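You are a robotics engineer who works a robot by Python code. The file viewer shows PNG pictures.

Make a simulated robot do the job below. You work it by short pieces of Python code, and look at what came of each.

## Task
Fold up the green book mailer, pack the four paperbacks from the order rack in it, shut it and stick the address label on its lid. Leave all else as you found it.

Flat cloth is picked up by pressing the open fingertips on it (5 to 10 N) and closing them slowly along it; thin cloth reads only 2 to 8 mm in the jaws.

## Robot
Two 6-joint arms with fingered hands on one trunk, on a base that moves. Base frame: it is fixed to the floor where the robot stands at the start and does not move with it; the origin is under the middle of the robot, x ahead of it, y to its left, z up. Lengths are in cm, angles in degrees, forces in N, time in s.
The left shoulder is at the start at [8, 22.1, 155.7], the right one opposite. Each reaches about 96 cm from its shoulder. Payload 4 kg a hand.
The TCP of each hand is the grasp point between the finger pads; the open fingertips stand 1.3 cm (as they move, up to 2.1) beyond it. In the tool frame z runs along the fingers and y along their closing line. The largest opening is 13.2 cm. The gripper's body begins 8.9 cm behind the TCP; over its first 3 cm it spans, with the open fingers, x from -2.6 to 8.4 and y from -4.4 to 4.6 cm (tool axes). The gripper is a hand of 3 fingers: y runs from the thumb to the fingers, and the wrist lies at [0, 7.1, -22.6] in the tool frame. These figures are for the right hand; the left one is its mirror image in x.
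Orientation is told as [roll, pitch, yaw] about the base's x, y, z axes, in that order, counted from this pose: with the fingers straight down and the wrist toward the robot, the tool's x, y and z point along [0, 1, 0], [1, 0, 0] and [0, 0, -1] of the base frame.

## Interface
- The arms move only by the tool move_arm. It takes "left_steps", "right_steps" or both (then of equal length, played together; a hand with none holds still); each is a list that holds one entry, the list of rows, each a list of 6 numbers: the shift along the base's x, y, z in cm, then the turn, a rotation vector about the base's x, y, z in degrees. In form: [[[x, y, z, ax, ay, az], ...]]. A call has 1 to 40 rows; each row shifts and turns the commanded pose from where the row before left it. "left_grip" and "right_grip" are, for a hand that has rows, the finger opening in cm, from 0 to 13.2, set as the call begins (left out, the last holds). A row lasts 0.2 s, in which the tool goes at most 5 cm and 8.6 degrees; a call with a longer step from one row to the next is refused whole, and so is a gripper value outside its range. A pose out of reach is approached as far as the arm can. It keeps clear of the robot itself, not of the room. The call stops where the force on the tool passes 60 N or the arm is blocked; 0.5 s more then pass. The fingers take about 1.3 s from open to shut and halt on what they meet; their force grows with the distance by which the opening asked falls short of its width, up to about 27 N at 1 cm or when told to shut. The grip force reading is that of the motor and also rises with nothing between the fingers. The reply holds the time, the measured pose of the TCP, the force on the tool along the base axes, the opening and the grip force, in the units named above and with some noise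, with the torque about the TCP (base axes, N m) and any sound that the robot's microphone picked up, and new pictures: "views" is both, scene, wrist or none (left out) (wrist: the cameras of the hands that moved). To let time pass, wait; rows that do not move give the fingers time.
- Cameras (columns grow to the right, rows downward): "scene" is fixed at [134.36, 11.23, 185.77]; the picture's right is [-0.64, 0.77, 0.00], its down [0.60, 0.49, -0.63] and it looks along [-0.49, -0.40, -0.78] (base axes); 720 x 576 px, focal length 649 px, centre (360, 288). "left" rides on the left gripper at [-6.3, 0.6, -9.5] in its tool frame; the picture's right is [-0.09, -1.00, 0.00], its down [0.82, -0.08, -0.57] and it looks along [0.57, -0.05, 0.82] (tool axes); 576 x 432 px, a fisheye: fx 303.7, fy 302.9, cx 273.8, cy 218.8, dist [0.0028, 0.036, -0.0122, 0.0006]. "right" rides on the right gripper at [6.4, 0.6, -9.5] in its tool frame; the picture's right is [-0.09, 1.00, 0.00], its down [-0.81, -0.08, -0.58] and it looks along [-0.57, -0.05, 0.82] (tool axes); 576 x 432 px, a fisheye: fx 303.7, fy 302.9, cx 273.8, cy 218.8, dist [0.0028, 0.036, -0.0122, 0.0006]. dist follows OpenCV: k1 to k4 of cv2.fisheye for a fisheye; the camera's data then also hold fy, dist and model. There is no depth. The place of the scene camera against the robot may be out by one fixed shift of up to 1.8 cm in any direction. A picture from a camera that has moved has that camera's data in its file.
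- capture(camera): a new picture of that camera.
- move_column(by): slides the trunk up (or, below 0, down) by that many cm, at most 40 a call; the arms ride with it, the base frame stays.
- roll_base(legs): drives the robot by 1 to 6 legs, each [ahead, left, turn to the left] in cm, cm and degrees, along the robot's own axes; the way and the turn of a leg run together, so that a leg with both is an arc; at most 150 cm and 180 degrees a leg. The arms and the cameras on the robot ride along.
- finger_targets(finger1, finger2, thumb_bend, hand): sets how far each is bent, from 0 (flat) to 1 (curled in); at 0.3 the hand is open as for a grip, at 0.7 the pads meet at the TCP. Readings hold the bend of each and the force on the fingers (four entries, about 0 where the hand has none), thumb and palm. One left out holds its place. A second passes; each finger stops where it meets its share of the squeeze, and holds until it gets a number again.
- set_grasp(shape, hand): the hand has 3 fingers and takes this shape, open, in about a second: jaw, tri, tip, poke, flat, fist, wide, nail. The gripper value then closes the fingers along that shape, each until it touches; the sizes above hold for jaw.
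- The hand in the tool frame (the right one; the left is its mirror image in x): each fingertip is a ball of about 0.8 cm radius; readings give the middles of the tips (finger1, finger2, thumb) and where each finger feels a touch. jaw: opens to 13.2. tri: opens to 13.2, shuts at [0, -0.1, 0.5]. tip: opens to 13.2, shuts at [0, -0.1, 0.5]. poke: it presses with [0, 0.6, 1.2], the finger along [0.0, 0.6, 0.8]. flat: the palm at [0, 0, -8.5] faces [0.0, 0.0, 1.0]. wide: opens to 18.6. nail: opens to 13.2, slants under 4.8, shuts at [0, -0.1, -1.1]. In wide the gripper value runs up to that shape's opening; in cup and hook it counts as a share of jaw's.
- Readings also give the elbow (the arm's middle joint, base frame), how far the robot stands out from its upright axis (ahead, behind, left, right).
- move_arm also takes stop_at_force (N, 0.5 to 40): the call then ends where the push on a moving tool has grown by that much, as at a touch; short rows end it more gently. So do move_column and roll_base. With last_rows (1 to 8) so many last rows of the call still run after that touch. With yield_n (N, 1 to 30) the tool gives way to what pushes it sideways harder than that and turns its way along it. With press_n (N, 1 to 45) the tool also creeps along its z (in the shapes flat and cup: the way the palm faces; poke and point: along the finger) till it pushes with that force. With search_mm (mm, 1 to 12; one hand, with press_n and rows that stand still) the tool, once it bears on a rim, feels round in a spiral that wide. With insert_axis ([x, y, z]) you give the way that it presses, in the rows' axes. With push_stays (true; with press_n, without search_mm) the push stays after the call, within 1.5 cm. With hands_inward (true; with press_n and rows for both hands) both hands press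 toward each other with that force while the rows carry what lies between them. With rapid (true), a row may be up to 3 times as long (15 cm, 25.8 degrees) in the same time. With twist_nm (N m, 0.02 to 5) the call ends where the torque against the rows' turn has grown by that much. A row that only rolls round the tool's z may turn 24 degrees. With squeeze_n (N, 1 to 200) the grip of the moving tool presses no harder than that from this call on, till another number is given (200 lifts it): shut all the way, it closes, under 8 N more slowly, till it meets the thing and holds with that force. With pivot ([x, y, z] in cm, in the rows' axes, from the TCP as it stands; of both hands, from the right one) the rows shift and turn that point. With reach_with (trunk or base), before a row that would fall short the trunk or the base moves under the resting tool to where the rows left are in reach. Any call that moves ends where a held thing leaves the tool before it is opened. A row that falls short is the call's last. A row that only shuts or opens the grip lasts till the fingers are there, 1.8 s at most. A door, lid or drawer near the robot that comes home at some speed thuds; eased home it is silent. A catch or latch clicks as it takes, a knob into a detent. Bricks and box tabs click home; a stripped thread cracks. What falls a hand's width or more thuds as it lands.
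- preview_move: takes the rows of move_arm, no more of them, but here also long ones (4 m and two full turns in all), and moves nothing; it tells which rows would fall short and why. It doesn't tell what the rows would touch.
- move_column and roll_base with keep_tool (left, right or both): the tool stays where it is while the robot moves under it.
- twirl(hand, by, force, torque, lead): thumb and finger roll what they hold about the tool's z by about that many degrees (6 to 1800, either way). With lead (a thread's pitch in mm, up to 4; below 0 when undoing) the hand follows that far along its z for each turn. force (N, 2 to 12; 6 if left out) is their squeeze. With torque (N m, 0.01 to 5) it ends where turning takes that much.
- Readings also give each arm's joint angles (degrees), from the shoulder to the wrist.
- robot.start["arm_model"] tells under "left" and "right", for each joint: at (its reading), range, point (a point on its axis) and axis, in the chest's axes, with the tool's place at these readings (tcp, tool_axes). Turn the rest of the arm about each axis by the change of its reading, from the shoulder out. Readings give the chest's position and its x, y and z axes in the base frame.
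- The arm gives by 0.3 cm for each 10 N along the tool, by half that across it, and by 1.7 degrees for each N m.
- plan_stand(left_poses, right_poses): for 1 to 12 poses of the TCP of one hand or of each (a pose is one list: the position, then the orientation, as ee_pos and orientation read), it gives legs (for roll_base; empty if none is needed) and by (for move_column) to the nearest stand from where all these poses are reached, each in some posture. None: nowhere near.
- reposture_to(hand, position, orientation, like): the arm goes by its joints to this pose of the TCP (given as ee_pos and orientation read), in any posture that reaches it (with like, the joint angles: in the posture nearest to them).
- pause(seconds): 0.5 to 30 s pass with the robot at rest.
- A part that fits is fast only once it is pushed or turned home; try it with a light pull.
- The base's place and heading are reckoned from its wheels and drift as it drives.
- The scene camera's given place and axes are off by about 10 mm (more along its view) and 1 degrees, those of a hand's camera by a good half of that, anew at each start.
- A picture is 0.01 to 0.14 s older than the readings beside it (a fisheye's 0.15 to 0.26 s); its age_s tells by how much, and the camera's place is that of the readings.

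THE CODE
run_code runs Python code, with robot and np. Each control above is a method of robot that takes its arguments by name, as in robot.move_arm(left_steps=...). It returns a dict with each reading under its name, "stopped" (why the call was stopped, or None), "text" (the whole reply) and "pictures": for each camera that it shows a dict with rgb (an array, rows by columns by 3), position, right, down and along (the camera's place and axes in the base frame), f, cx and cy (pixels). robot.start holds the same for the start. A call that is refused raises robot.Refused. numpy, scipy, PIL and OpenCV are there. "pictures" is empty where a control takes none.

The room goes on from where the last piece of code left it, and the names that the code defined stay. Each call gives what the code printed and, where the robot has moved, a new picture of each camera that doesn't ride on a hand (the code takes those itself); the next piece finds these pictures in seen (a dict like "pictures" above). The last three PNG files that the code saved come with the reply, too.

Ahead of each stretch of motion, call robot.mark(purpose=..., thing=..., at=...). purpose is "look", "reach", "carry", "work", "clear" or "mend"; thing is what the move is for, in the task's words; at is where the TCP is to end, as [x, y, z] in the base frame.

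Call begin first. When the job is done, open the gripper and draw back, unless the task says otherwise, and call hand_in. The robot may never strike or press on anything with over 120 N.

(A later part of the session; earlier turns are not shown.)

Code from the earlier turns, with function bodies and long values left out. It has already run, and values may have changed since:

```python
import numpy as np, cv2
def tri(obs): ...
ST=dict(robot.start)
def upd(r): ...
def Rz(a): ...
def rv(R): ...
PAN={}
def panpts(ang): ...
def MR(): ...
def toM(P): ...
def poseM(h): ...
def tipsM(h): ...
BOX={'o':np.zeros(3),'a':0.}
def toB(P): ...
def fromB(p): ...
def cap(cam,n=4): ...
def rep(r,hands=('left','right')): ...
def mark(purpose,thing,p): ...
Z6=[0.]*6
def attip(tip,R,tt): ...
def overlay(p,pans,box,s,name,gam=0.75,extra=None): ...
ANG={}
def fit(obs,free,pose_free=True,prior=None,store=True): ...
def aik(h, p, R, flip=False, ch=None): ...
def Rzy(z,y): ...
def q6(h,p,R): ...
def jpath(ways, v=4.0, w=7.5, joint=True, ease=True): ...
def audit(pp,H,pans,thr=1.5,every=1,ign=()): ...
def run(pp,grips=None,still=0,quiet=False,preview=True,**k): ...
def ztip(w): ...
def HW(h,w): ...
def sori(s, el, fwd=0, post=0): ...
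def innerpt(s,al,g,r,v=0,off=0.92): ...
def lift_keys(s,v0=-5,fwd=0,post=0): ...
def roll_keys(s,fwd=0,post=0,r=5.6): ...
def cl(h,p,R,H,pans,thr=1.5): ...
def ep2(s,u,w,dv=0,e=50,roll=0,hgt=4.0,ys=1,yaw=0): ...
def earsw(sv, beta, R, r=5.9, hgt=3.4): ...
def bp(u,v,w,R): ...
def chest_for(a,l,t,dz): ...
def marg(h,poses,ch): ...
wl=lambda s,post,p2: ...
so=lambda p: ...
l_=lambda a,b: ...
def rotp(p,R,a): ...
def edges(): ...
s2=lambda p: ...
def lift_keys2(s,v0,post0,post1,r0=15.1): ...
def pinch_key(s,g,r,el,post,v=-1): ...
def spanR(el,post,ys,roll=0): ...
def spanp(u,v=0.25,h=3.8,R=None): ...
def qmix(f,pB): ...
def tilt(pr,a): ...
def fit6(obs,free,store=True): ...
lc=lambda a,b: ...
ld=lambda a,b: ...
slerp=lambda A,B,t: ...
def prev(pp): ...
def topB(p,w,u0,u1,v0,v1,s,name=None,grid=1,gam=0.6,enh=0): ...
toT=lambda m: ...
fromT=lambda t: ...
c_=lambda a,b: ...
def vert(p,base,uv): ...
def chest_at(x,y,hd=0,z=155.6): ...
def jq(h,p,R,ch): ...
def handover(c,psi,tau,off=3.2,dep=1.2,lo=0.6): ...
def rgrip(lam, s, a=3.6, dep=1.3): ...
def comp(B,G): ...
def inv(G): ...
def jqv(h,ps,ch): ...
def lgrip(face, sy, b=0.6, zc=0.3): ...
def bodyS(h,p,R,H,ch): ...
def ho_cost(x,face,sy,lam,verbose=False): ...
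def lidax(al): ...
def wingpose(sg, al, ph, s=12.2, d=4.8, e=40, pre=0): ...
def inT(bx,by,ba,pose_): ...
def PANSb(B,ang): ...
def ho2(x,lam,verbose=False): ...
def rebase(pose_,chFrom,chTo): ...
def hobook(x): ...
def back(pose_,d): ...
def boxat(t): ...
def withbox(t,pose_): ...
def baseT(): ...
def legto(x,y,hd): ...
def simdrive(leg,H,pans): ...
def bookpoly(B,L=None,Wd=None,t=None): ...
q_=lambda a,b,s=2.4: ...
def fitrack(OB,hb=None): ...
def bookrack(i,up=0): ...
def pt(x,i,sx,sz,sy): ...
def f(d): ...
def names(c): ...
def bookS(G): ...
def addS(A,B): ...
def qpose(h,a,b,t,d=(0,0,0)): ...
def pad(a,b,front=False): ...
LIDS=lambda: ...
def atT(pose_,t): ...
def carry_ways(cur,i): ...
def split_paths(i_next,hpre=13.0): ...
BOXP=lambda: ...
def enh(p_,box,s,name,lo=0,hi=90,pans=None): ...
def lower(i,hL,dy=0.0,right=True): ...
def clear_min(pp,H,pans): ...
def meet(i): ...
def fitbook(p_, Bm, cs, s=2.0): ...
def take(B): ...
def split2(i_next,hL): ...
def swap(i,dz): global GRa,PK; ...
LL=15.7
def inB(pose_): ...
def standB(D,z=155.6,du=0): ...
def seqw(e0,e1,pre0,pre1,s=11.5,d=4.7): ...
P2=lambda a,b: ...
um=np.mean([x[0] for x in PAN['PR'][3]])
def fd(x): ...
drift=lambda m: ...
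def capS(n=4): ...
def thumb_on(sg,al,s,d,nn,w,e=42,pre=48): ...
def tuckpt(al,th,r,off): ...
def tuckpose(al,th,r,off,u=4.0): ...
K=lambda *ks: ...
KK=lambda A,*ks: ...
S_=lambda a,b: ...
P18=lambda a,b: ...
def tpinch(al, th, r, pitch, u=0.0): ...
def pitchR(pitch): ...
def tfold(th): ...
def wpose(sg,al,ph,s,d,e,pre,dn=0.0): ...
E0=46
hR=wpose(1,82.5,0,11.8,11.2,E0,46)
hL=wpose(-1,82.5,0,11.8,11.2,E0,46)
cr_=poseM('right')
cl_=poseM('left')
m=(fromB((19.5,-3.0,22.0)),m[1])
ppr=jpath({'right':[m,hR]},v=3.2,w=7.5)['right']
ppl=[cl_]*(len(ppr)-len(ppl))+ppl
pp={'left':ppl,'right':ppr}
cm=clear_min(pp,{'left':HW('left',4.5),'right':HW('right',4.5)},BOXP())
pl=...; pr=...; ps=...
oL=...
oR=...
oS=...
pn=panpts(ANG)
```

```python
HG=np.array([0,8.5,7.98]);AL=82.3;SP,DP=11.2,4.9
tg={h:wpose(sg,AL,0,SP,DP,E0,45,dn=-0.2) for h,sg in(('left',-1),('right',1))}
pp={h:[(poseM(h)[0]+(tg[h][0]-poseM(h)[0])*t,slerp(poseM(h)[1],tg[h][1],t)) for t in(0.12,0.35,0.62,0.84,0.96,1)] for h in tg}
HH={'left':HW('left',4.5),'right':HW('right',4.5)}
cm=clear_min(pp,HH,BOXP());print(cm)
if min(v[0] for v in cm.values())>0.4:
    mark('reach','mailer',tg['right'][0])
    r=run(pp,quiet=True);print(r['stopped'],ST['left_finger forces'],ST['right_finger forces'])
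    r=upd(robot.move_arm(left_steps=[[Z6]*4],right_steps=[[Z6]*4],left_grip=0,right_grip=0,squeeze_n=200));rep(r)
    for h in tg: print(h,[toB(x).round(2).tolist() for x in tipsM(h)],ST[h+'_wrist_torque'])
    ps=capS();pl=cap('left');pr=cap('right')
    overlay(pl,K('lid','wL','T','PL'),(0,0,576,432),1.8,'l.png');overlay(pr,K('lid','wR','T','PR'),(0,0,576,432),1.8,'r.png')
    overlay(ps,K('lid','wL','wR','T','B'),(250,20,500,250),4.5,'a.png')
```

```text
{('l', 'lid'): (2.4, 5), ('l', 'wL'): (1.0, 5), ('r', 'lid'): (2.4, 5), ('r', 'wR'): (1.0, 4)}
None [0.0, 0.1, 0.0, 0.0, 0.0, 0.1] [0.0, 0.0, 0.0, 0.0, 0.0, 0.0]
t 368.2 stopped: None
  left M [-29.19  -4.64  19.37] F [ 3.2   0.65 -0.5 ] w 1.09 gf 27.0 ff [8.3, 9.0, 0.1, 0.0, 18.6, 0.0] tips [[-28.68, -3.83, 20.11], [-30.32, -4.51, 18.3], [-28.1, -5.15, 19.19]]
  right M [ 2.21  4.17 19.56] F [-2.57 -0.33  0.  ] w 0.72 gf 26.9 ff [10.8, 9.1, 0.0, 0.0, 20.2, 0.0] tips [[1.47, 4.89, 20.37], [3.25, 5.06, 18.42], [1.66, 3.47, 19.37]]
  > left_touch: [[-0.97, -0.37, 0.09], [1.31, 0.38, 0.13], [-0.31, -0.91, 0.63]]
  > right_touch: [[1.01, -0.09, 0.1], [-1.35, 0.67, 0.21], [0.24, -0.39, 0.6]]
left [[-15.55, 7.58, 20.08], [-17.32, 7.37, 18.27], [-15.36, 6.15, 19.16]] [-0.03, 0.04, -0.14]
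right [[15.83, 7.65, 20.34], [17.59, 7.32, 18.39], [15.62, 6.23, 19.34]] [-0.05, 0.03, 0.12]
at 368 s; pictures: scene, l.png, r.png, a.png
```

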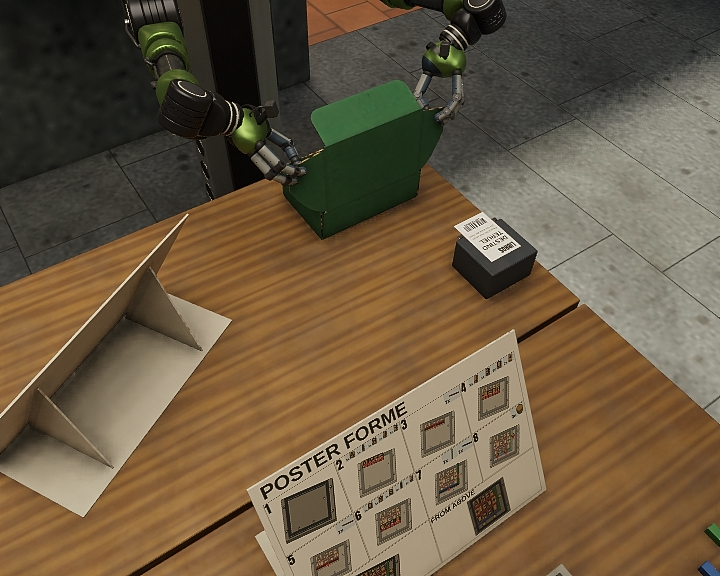

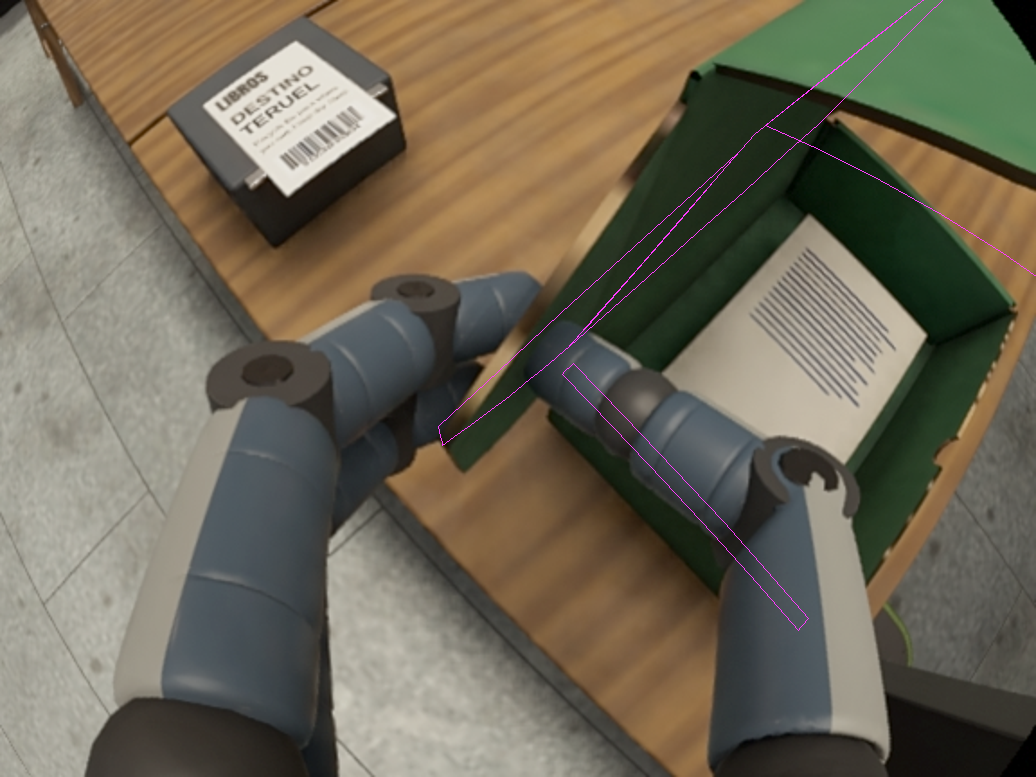

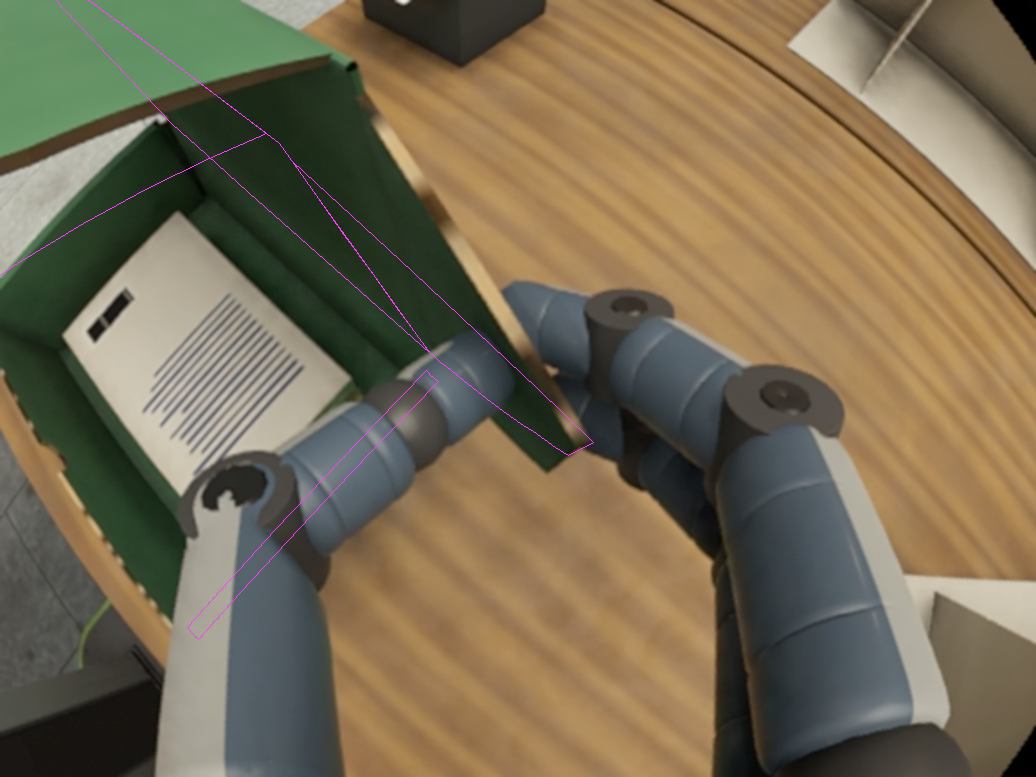

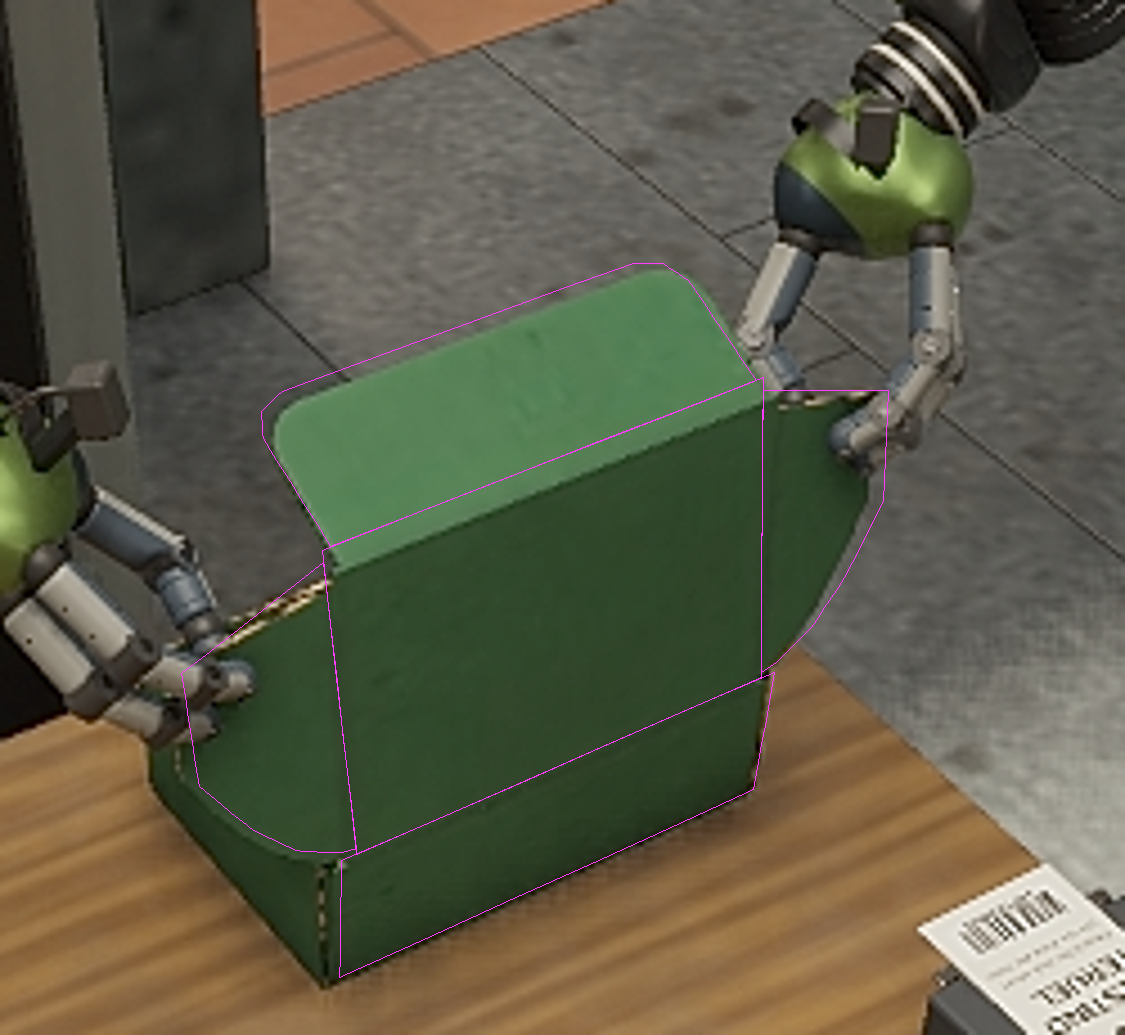

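```python
LW=11.5;DP=4.68;SP=11.3;UC=0.1
def wfold(sg,al,ph,psi,e=E0,d=None,s_=None):
    p_,R_=wingpose(sg,al,ph,s_ or SP,d or DP,e,psi-ph);P=p_+0.5*R_[:,2]+np.array([UC,0,0]);return inB(attip(P,R_,(0,-0.25,0.35)))
SG={'left':-1,'right':1}
for h in SG: print(h,toB(wfold(SG[h],87,15,45,E0+3)[0]).round(2),toB(poseM(h)[0]).round(2),rv(wfold(SG[h],84,15,45,E0)[1]@poseM(h)[1].T))
sq=[(86.5,18,49),(85.5,24,55),(84.5,31,62),(83.5,39,68),(82.5,47,73),(82,55,77),(82,61,80)]
pp={h:[wfold(SG[h],*x) for x in sq] for h in SG}
print(prev(pp),[q6(h,*pp[h][-1]).round() for h in SG])
mark('work','mailer',wfold(1,82,95,86)[0])
r=run(pp)
for h in SG: print(h,[toB(x).round(2).tolist() for x in tipsM(h)],ST[h+'_wrist_torque'])
ANG.update(wL=58,wR=58,lid=12)
ps=capS();pl=cap('left');pr=cap('right')
overlay(pl,K('lid','wL','wR','T','PL'),(0,0,576,432),1.8,'l.png');overlay(pr,K('lid','wR','wL','T','PR'),(0,0,576,432),1.8,'r.png')
overlay(ps,K('lid','wL','wR','T','B'),(250,20,500,250),4.5,'a.png')
```

```text
left [-16.26   6.7   19.47] [-16.27   6.94  19.34] [-1.84 -0.54  0.59]
right [16.46  6.7  19.47] [16.35  6.76 19.53] [-1.49 -0.71 -0.35]
every row is in reach [array([  4., -11., 109.,  54., -69.,  49.]), array([  1., -11., 109.,  54., -67.,  50.])]
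t 370.2 stopped: None
  left M [-25.94  -8.09  18.91] F [-2.5  -1.13  0.8 ] w 0.92 gf 27.0 ff [10.3, 9.5, 0.0, 0.0, 17.7, 0.0] tips [[-26.05, -7.17, 19.69], [-26.54, -8.62, 17.74], [-24.81, -7.9, 18.76]]
  right M [ 1.39 -0.18 19.08] F [0.93 0.41 3.1 ] w 0.69 gf 26.3 ff [12.0, 9.9, 0.0, 0.1, 20.3, 0.0] tips [[1.27, 0.83, 19.92], [2.66, -0.04, 17.84], [0.6, -0.39, 18.92]]
  > left_touch: [[-0.98, -0.34, 0.11], [1.34, 0.19, 0.23], [-0.19, -0.5, 0.27]]
  > right_touch: [[0.93, -0.08, 0.09], [-1.3, 0.71, 0.24], [0.17, -0.32, 0.36]]
left [[-13.95, 3.64, 19.66], [-14.81, 2.39, 17.71], [-12.96, 2.6, 18.73]] [0.02, 0.0, -0.01]
right [[14.51, 3.8, 19.89], [15.62, 2.58, 17.81], [13.54, 2.81, 18.89]] [-0.01, 0.0, 0.06]
at 370 s; pictures: scene, l.png, r.png, a.png
```

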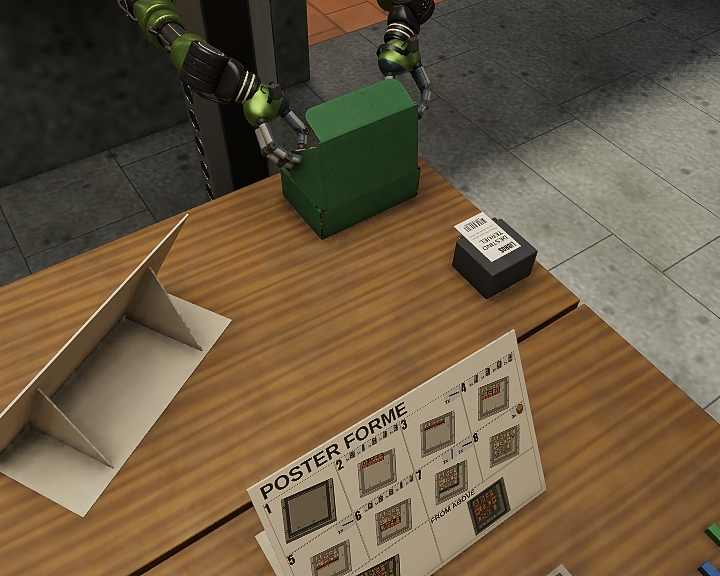

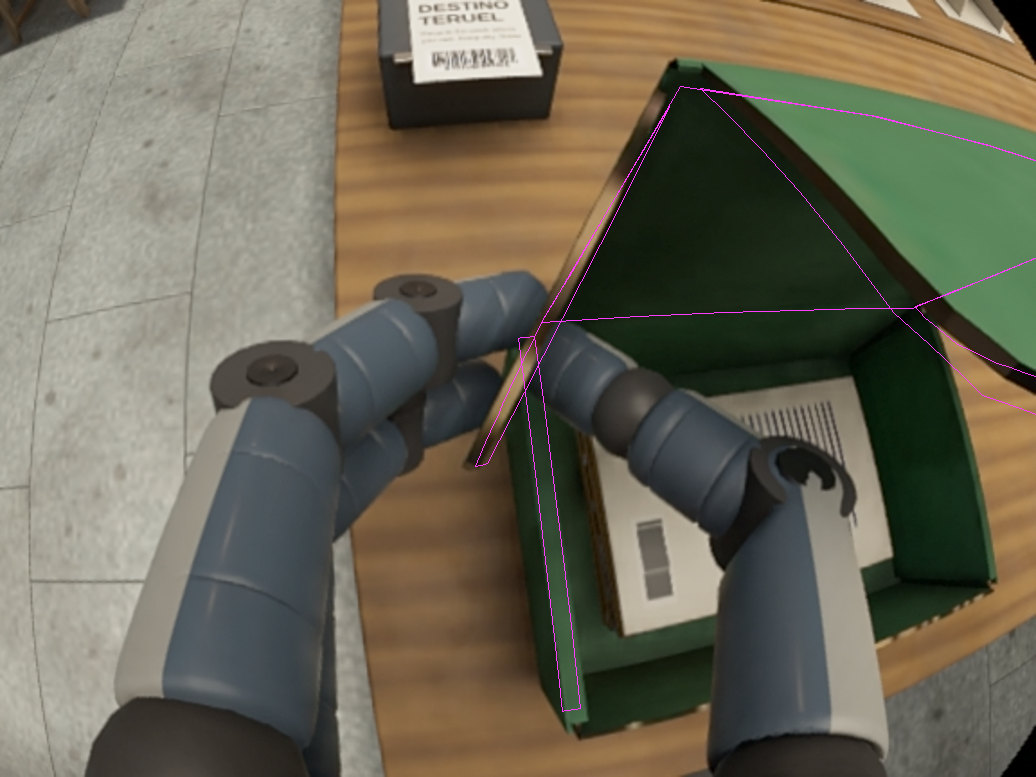

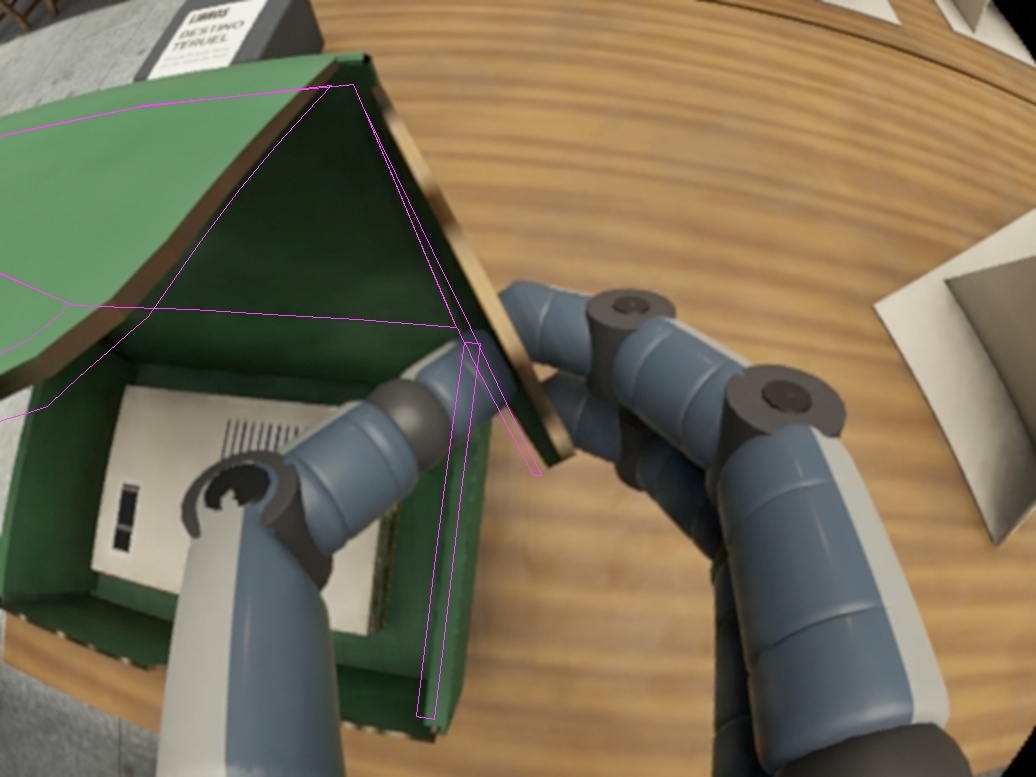

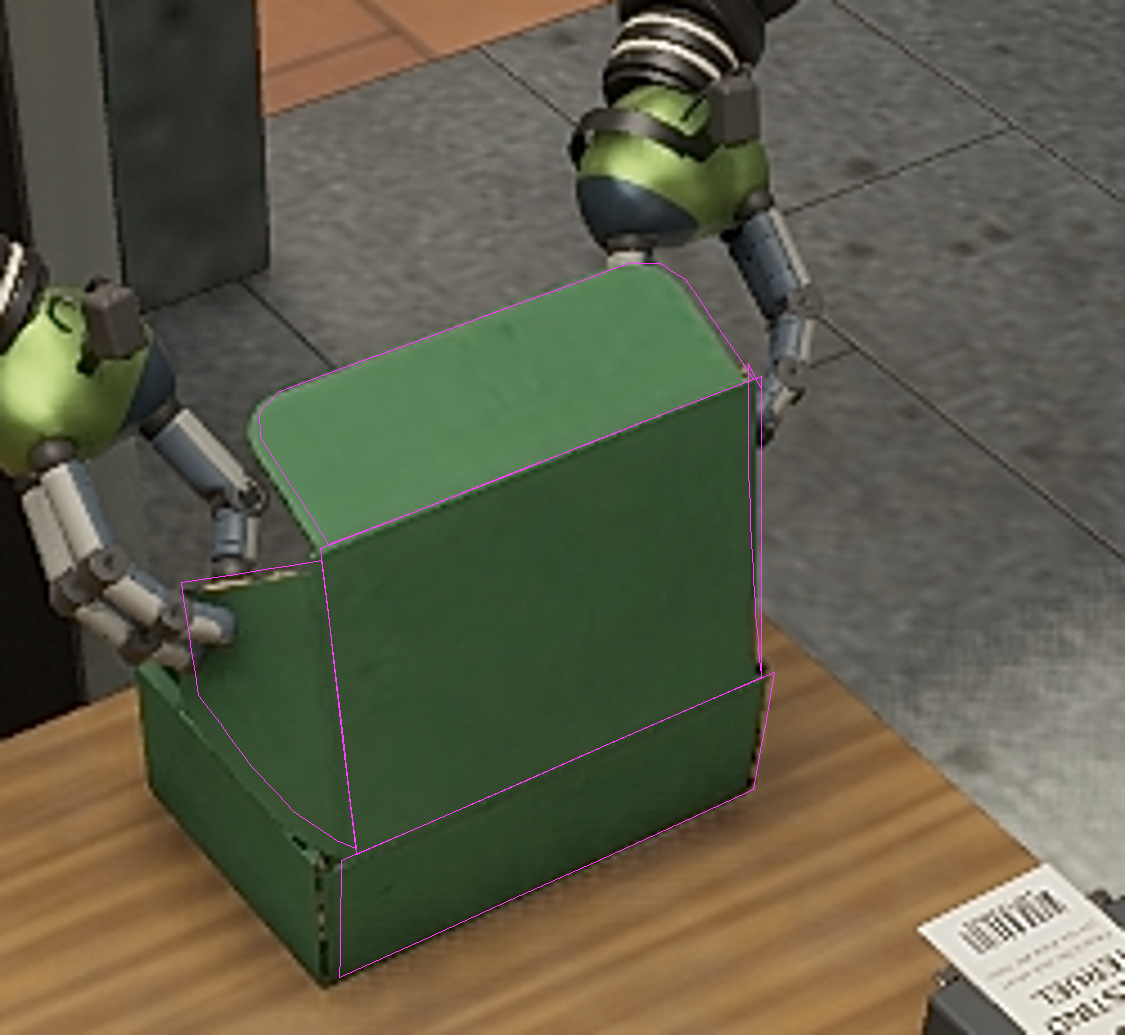

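```python
UC=0.2
sq=[(82,66,82),(82,73,84),(82,80,85),(82,87,86),(82,93,86),(82,96,86)]
pp={h:[wfold(SG[h],*x) for x in sq] for h in SG}
r=run(pp)
for h in SG: print(h,[toB(x).round(2).tolist() for x in tipsM(h)],ST[h+'_wrist_torque'])
ANG.update(wL=94,wR=94,lid=12)
ps=capS();pl=cap('left');pr=cap('right')
overlay(pl,K('lid','wL','PL'),(0,0,576,432),2.0,'l.png');overlay(pr,K('lid','wR','PR'),(0,0,576,432),2.0,'r.png')
overlay(ps,K('lid','wL','wR','T','B'),(250,20,500,250),4.5,'a.png')
```

```text
t 371.8 stopped: None
  left M [-23.03  -8.04  18.92] F [-7.76 -1.63 -0.1 ] w 0.84 gf 27.0 ff [20.0, 5.7, 0.1, 0.0, 18.3, 0.0] tips [[-23.61, -7.15, 19.62], [-23.2, -8.66, 17.79], [-21.92, -7.73, 18.8]]
  right M [-1.06 -1.71 18.92] F [5.96 0.37 6.7 ] w 0.65 gf 27.2 ff [19.6, 6.3, 0.0, 0.0, 20.0, 0.0] tips [[-0.82, -0.59, 19.78], [-0.32, -2.06, 17.85], [-1.88, -1.84, 18.78]]
  > left_touch: [[-1.19, 0.01, 0.4], [1.12, -0.28, 0.31], [0.09, -0.5, 0.05]]
  > right_touch: [[1.31, 0.06, 0.27], [-1.08, 0.11, 0.21], [-0.01, -0.16, 0.18]]
left [[-11.59, 2.98, 19.59], [-11.62, 1.42, 17.76], [-10.13, 1.97, 18.77]] [0.03, -0.11, 0.27]
right [[12.12, 3.01, 19.75], [12.2, 1.46, 17.82], [10.76, 2.1, 18.75]] [0.1, 0.09, -0.21]
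at 372 s; pictures: scene, l.png, r.png, a.png
```

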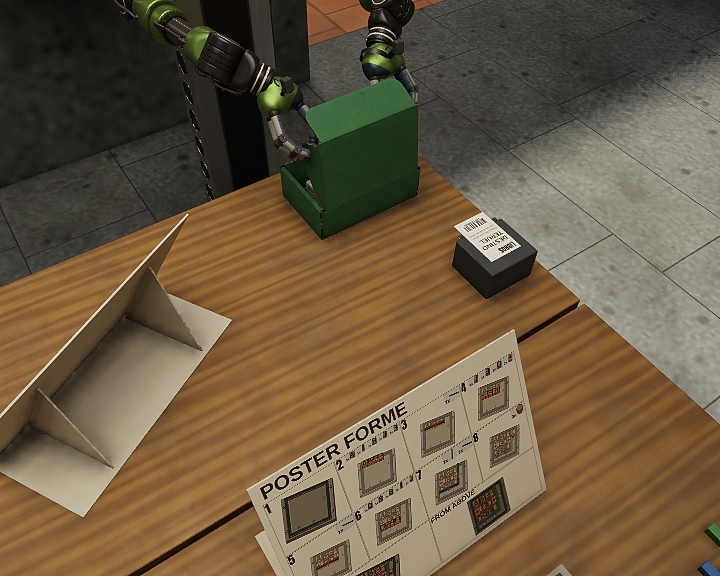

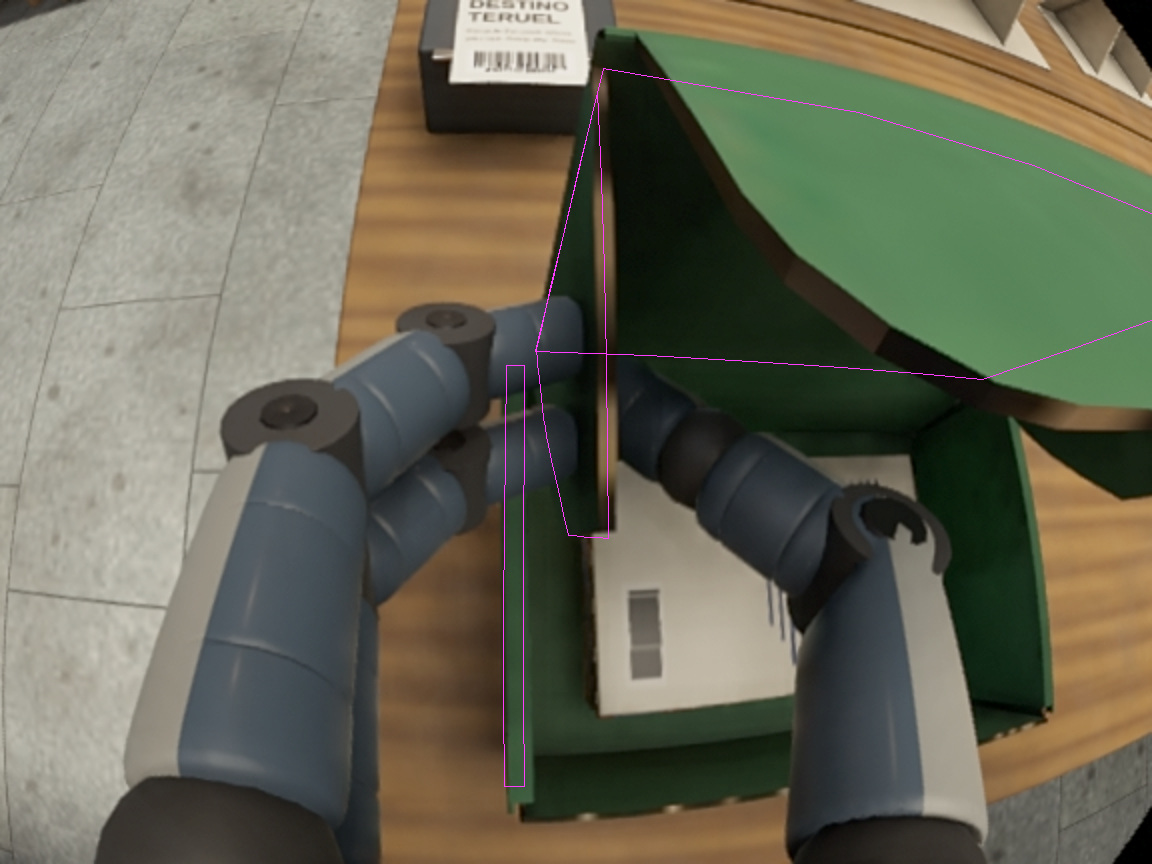

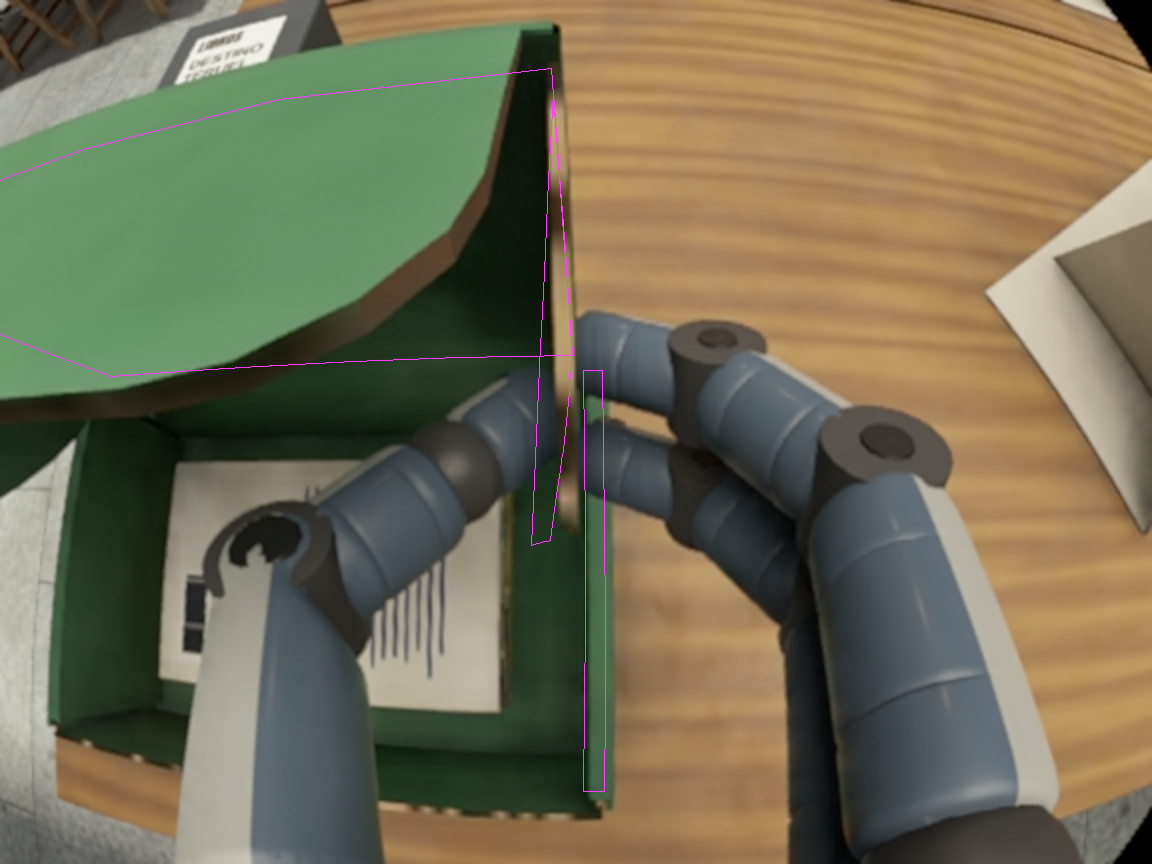

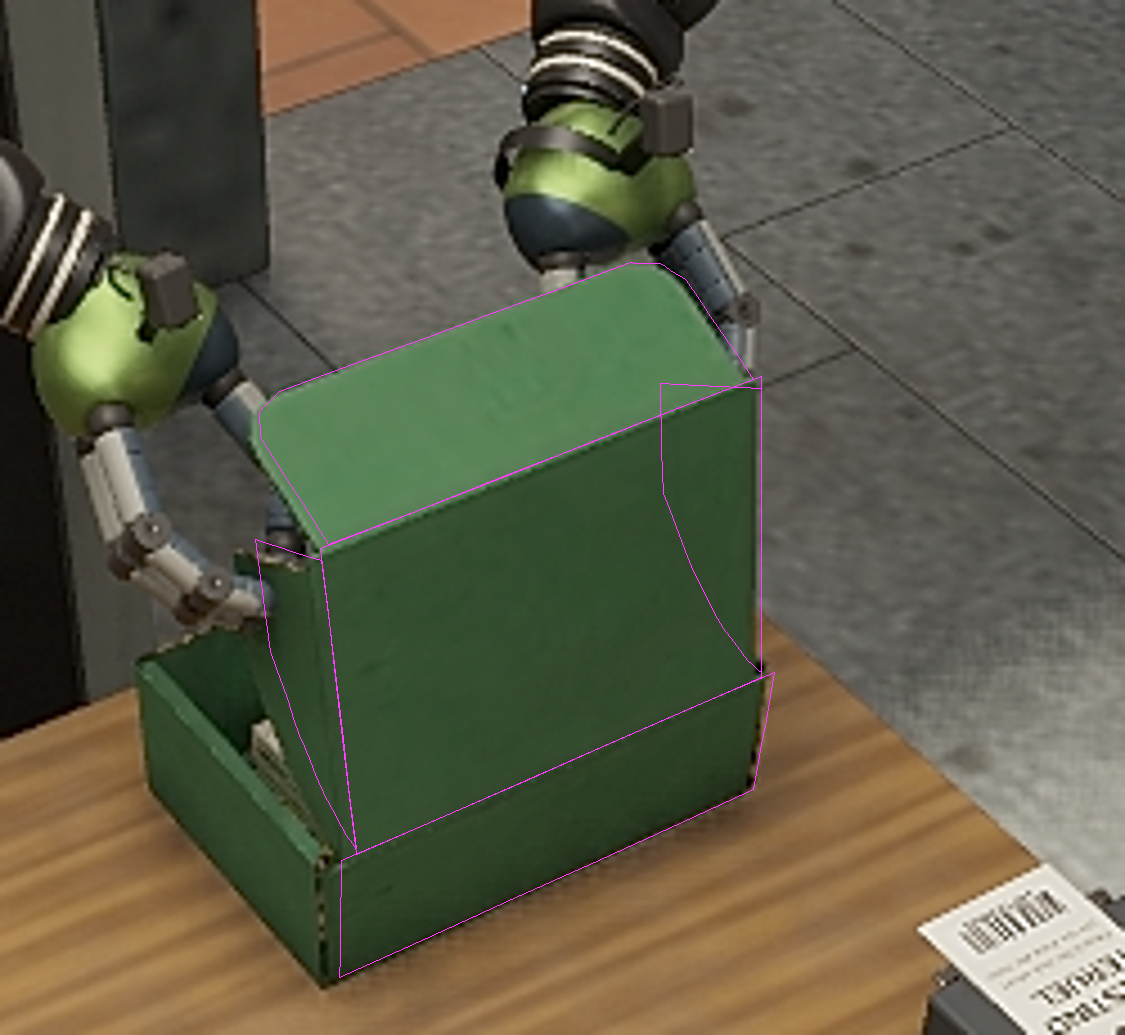

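```python
print(ANG,BOX,HG,LL,LW,DP,SP,UC,E0)
S=capS();Lp=cap('left');Rp=cap('right')
overlay(S,None,(250,20,470,220),4.5,'s.png')
overlay(Lp,None,(0,0,576,432),1.8,'l.png')
overlay(Rp,None,(0,0,576,432),1.8,'r.png')
```

```text
{'B': 86.35848026844572, 'lid': 12, 'F': 87, 'wR': 94, 'eFR': 90, 'eBR': 90, 'eBL': 90, 'eFL': 90, 'SL': 89, 'PL': 88, 'IL': 92, 'SR': 89, 'PR': 90, 'IR': 90, 'wL': 94, 'T': 61.37298596380371} {'o': array([-11.64,  -6.83,   0.03]), 'a': 16.005242586018884} [0.   8.5  7.98] 15.7 11.5 4.68 11.3 0.2 46
at 372 s; pictures: s.png, l.png, r.png
```

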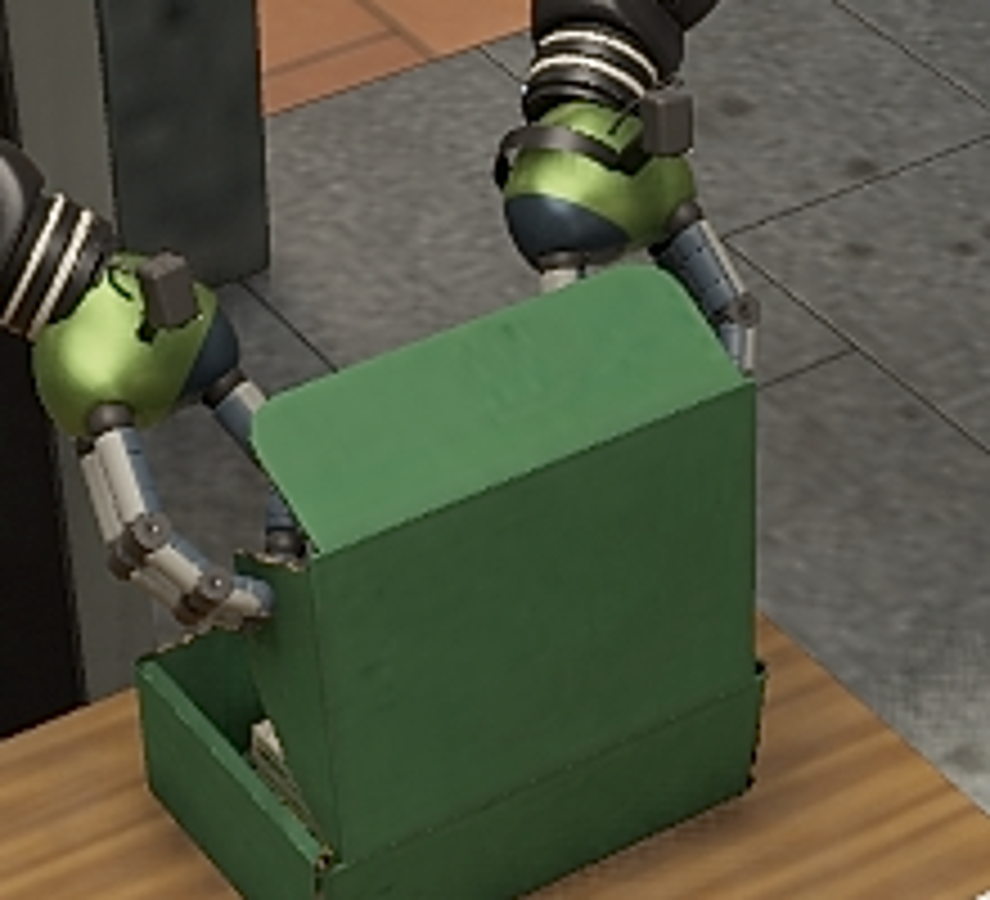

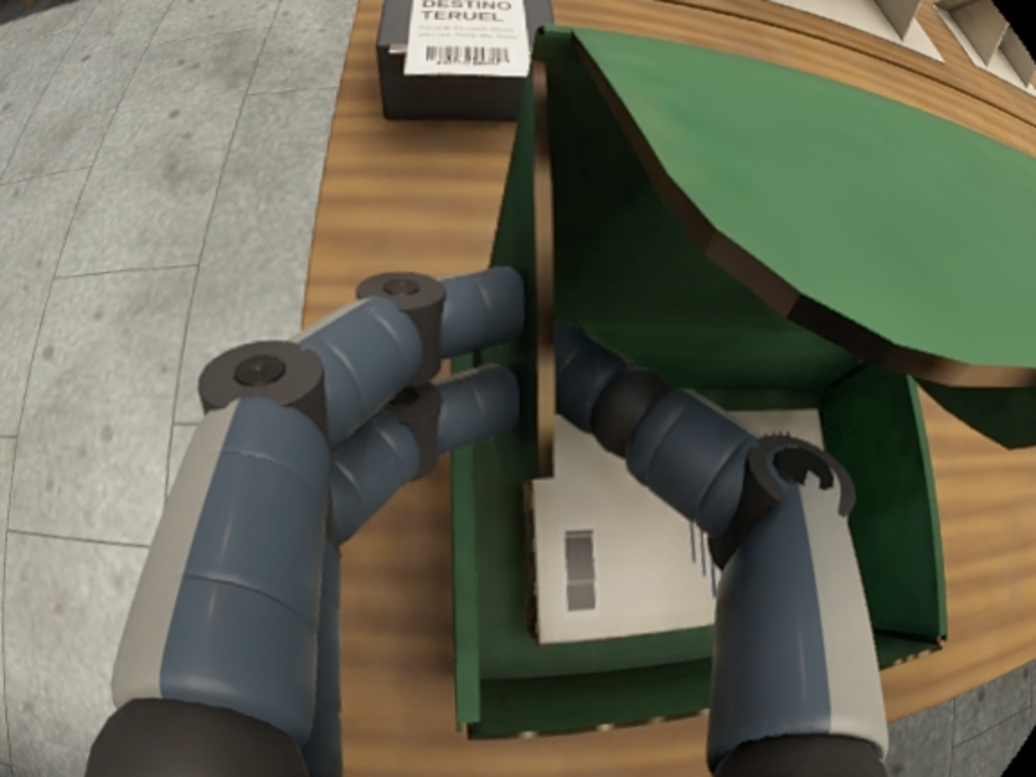

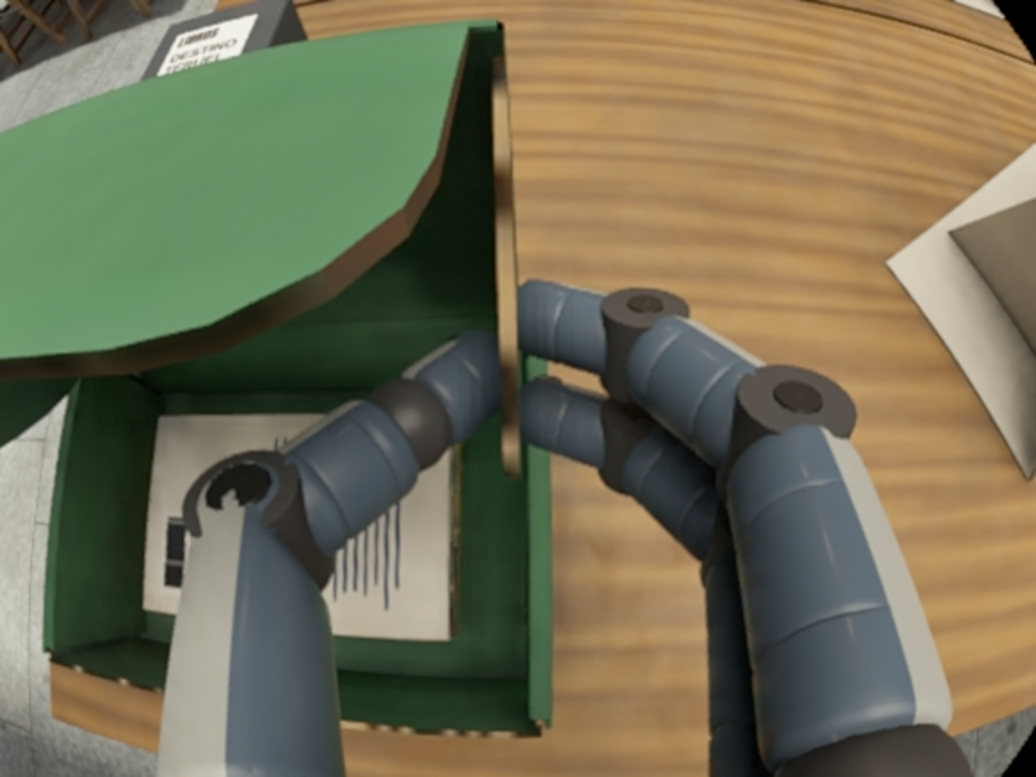

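```python
print({k:(PAN[k][0],PAN[k][1],np.array(PAN[k][3]).round(2).tolist()) for k in ('lid','wL','wR','T','B','F','PR','IR')})
for h in SG:
    p_,R_=poseM(h);q_,Q_=wfold(SG[h],82,96,86)
    print(h,toB(p_).round(2),toB(q_).round(2),rv(R_@Q_.T).round(1),[toB(t).round(2).tolist() for t in tipsM(h)],Rz(-BOX['a'])@MR().T@np.array(ST[h+'_contact_force']))
for al in (82,70,60,50,42,35,30,24,18,10,0):
    A=dict(ANG,lid=94.3-al,wL=96,wR=96);pp_=panpts(A)
    print(al,'wR',pp_['wR'].round(1).tolist(),'T tip',tuckpt(al,62,6.5,0).round(1))
```

```text
{'lid': ('B', (0, 16), [[-11.3, 16.0], [11.3, 16.0], [11.3, 31.7], [-11.3, 31.7]]), 'wL': ('lid', (-11.3, 0), [[-11.3, 16.3], [-12.2, 16.5], [-14.3, 17.6], [-16.2, 19.6], [-18.4, 22.9], [-18.4, 28.6], [-11.3, 31.1]]), 'wR': ('lid', (11.3, 0), [[11.3, 16.3], [12.2, 16.5], [14.3, 17.6], [16.2, 19.6], [18.4, 22.9], [18.4, 28.6], [11.3, 31.1]]), 'T': ('lid', (0, 31.7), [[-10.9, 31.7], [10.9, 31.7], [10.9, 37.4], [10.3, 38.6], [9.0, 39.15], [-9.0, 39.15], [-10.3, 38.6], [-10.9, 37.4]]), 'B': ('base', (0, 8), [[-12.1, 8.0], [12.1, 8.0], [12.1, 16.0], [-12.1, 16.0]]), 'F': ('base', (0, -8), [[-12.1, -8.0], [12.1, -8.0], [12.1, -16.05], [1.0, -16.05], [0.7, -15.3], [0.0, -15.05], [-0.7, -15.3], [-1.0, -16.05], [-12.1, -16.05]]), 'PR': ('SR', (20.4, 0), [[20.4, -7.8], [21.1, -7.8], [21.1, 7.8], [20.4, 7.8]]), 'IR': ('PR', (21.1, 0), [[21.1, -7.8], [28.8, -7.55], [28.8, 7.55], [21.1, 7.8]])}
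left [-11.28   1.98  18.89] [-11.08   2.06  18.74] [ 0.4 -0.6  0.5] [[-11.59, 2.98, 19.59], [-11.62, 1.42, 17.76], [-10.13, 1.97, 18.77]] [-7.91  0.57 -0.1 ]
right [11.58  2.01 18.89] [11.48  2.06 18.74] [ 0.3  0.5 -0.4] [[12.12, 3.01, 19.75], [12.2, 1.46, 17.82], [10.76, 2.1, 18.75]] [ 5.83 -1.28  6.7 ]
82 wR [[11.3, 8.5, 8.3], [11.2, 7.5, 8.3], [11.0, 5.3, 9.1], [10.8, 3.1, 10.8], [10.6, 0.5, 13.7], [10.6, -0.4, 19.4], [11.3, 6.2, 22.9]] T tip [ 0.   0.2 25.8]
70 wR [[11.3, 8.4, 8.3], [11.2, 7.5, 8.1], [11.0, 5.2, 8.4], [10.8, 2.7, 9.6], [10.6, -0.5, 11.9], [10.6, -2.5, 17.3], [11.3, 3.2, 22.1]] T tip [ 0.  -3.3 23.6]
60 wR [[11.3, 8.4, 8.2], [11.2, 7.5, 8.0], [11.0, 5.1, 7.8], [10.8, 2.5, 8.6], [10.6, -1.1, 10.3], [10.6, -4.0, 15.2], [11.3, 0.8, 21.0]] T tip [ 0.  -5.8 21.3]
50 wR [[11.3, 8.3, 8.2], [11.2, 7.5, 7.8], [11.0, 5.2, 7.3], [10.8, 2.5, 7.5], [10.6, -1.3, 8.6], [10.6, -5.1, 12.9], [11.3, -1.3, 19.4]] T tip [ 0.  -7.9 18.7]
42 wR [[11.3, 8.3, 8.2], [11.2, 7.5, 7.6], [11.0, 5.3, 6.8], [10.8, 2.6, 6.7], [10.6, -1.3, 7.2], [10.6, -5.6, 11.0], [11.3, -2.8, 18.0]] T tip [ 0.  -9.3 16.3]
35 wR [[11.3, 8.3, 8.2], [11.2, 7.6, 7.5], [11.0, 5.5, 6.4], [10.8, 2.8, 6.0], [10.6, -1.2, 6.0], [10.6, -5.9, 9.3], [11.3, -4.0, 16.5]] T tip [  0.  -10.2  14. ]
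30 wR [[11.3, 8.2, 8.1], [11.2, 7.6, 7.4], [11.0, 5.7, 6.2], [10.8, 3.0, 5.5], [10.6, -1.0, 5.2], [10.6, -5.9, 8.0], [11.3, -4.7, 15.4]] T tip [  0.  -10.6  12.4]
24 wR [[11.3, 8.2, 8.1], [11.2, 7.7, 7.4], [11.0, 5.9, 5.9], [10.8, 3.3, 4.9], [10.6, -0.6, 4.2], [10.6, -5.9, 6.5], [11.3, -5.4, 14.0]] T tip [  0.  -11.   10.4]
18 wR [[11.3, 8.2, 8.1], [11.2, 7.8, 7.3], [11.0, 6.1, 5.6], [10.8, 3.6, 4.4], [10.6, -0.2, 3.3], [10.6, -5.6, 5.0], [11.3, -5.9, 12.5]] T tip [  0.  -11.1   8.3]
10 wR [[11.3, 8.2, 8.0], [11.2, 7.9, 7.2], [11.0, 6.4, 5.3], [10.8, 4.2, 3.8], [10.6, 0.6, 2.1], [10.6, -5.1, 3.1], [11.3, -6.4, 10.4]] T tip [  0.  -11.    5.6]
0 wR [[11.3, 8.2, 8.0], [11.2, 8.0, 7.1], [11.0, 6.9, 5.0], [10.8, 5.0, 3.1], [10.6, 1.7, 0.8], [10.6, -4.0, 0.8], [11.3, -6.6, 7.8]] T tip [  0.  -10.3   2.2]
at 372 s; pictures: none, as the robot has not moved
```

```python
def wp(h,al,ph,psi,e,du=0.):
    p_,R_=wfold(SG[h],al,ph,psi,e);return p_+Rz(BOX['a'])@np.array([du,0,0]),R_
DU={'left':0.0,'right':-0.25}
def lowp(al0,al1,n):
    out={h:[] for h in SG}
    for al in np.linspace(al0,al1,n+1)[1:]:
        t=(82-al)/42.
        for h in SG: out[h].append(wp(h,al,96+min(1,t*4)*1.0,86-10*t,46+9*t,DU[h]*min(1,t*5)))
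    return out
pp=lowp(82,40,14)
Hs={h:HW(h,0.3) for h in SG}
audit(pp,Hs,lambda t:KK(dict(ANG,lid=94.3-(79-39*t),wL=97,wR=97),'lid','T','F','PR','PL'),thr=1.5)
print(prev(pp))
for h in SG: print(h,q6(h,*pp[h][-1]).round(),toB(pp[h][-1][0]))
# one-hand span options
def lidpt(al,s,off): a,n=lidax(al);return HG+s*a-off*n
def span(al,th,s,r,lean,h,flip=False,u=0.25):
    A=lidpt(al,s,0.95);Bt=tuckpt(al,th,r,0.95);y=(A-Bt);w=np.linalg.norm(y)-1.6;y/=np.linalg.norm(y)
    z=np.array([0,y[2],-y[1]]);l=np.radians(lean);z=np.cos(l)*z+np.sin(l)*np.array([-SG[h],0,0])
    R=Rzy(z,-y if flip else y);return inB(attip((A+Bt)/2+np.array([u,0,0]),R,(0,0,ztip(w)))),w
for h in SG:
  for flip in (False,True):
    for lean in (0,25,45):
        o=[]
        for al,th in((40,62),(37,105),(24,105)):
            P_,w_=span(al,th,11,4.5,lean,h,flip);q,ok,_,_=aik(h,P_[0][None],P_[1][None]);o.append((bool(ok[0]),q[0][3:].round().tolist(),round(w_,1)))
        print(h,flip,lean,o)
```

```text
left 14 rows ok True qmin [ -4. -22.  86.  51. -55. -28.] qmax [ -1. -15. 110.  98. -44.  53.]
right 14 rows ok True qmin [ -7. -21.  85.  50. -54. -28.] qmax [ -5. -14. 109. 100. -42.  55.]
every row is in reach
left [ -1. -20.  86.  98. -46. -28.] [-11.02  -3.45  11.77]
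right [ -5. -20.  85. 100. -43. -28.] [11.17 -3.45 11.77]
left False 0 [(True, [27.0, -140.0, 37.0], np.float64(7.3)), (True, [14.0, -126.0, 33.0], np.float64(5.5)), (True, [7.0, -112.0, 33.0], np.float64(5.5))]
left False 25 [(True, [44.0, -135.0, 26.0], np.float64(7.3)), (True, [30.0, -121.0, 15.0], np.float64(5.5)), (True, [24.0, -107.0, 9.0], np.float64(5.5))]
left False 45 [(True, [55.0, -131.0, 14.0], np.float64(7.3)), (True, [43.0, -118.0, -2.0], np.float64(5.5)), (True, [37.0, -106.0, -12.0], np.float64(5.5))]
left True 0 [(True, [-15.0, -82.0, -152.0], np.float64(7.3)), (True, [-35.0, -59.0, -137.0], np.float64(5.5)), (True, [-57.0, -49.0, -115.0], np.float64(5.5))]
left True 25 [(True, [9.0, -71.0, -152.0], np.float64(7.3)), (True, [0.0, -40.0, -152.0], np.float64(5.5)), (True, [-19.0, -18.0, -136.0], np.float64(5.5))]
left True 45 [(True, [32.0, -60.0, -157.0], np.float64(7.3)), (True, [47.0, -34.0, 176.0], np.float64(5.5)), (True, [84.0, -22.0, 132.0], np.float64(5.5))]
right False 0 [(True, [27.0, -139.0, 37.0], np.float64(7.3)), (True, [14.0, -126.0, 34.0], np.float64(5.5)), (True, [7.0, -112.0, 34.0], np.float64(5.5))]
right False 25 [(True, [44.0, -135.0, 27.0], np.float64(7.3)), (True, [30.0, -120.0, 16.0], np.float64(5.5)), (True, [24.0, -106.0, 10.0], np.float64(5.5))]
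right False 45 [(True, [55.0, -130.0, 14.0], np.float64(7.3)), (True, [43.0, -118.0, -2.0], np.float64(5.5)), (True, [37.0, -105.0, -11.0], np.float64(5.5))]
right True 0 [(True, [-15.0, -82.0, -151.0], np.float64(7.3)), (True, [-35.0, -59.0, -136.0], np.float64(5.5)), (True, [-57.0, -49.0, -114.0], np.float64(5.5))]
right True 25 [(True, [9.0, -70.0, -151.0], np.float64(7.3)), (True, [-1.0, -40.0, -150.0], np.float64(5.5)), (True, [-22.0, -18.0, -134.0], np.float64(5.5))]
right True 45 [(True, [31.0, -60.0, -157.0], np.float64(7.3)), (True, [45.0, -33.0, 178.0], np.float64(5.5)), (True, [83.0, -21.0, 133.0], np.float64(5.5))]
at 372 s; pictures: scene
```

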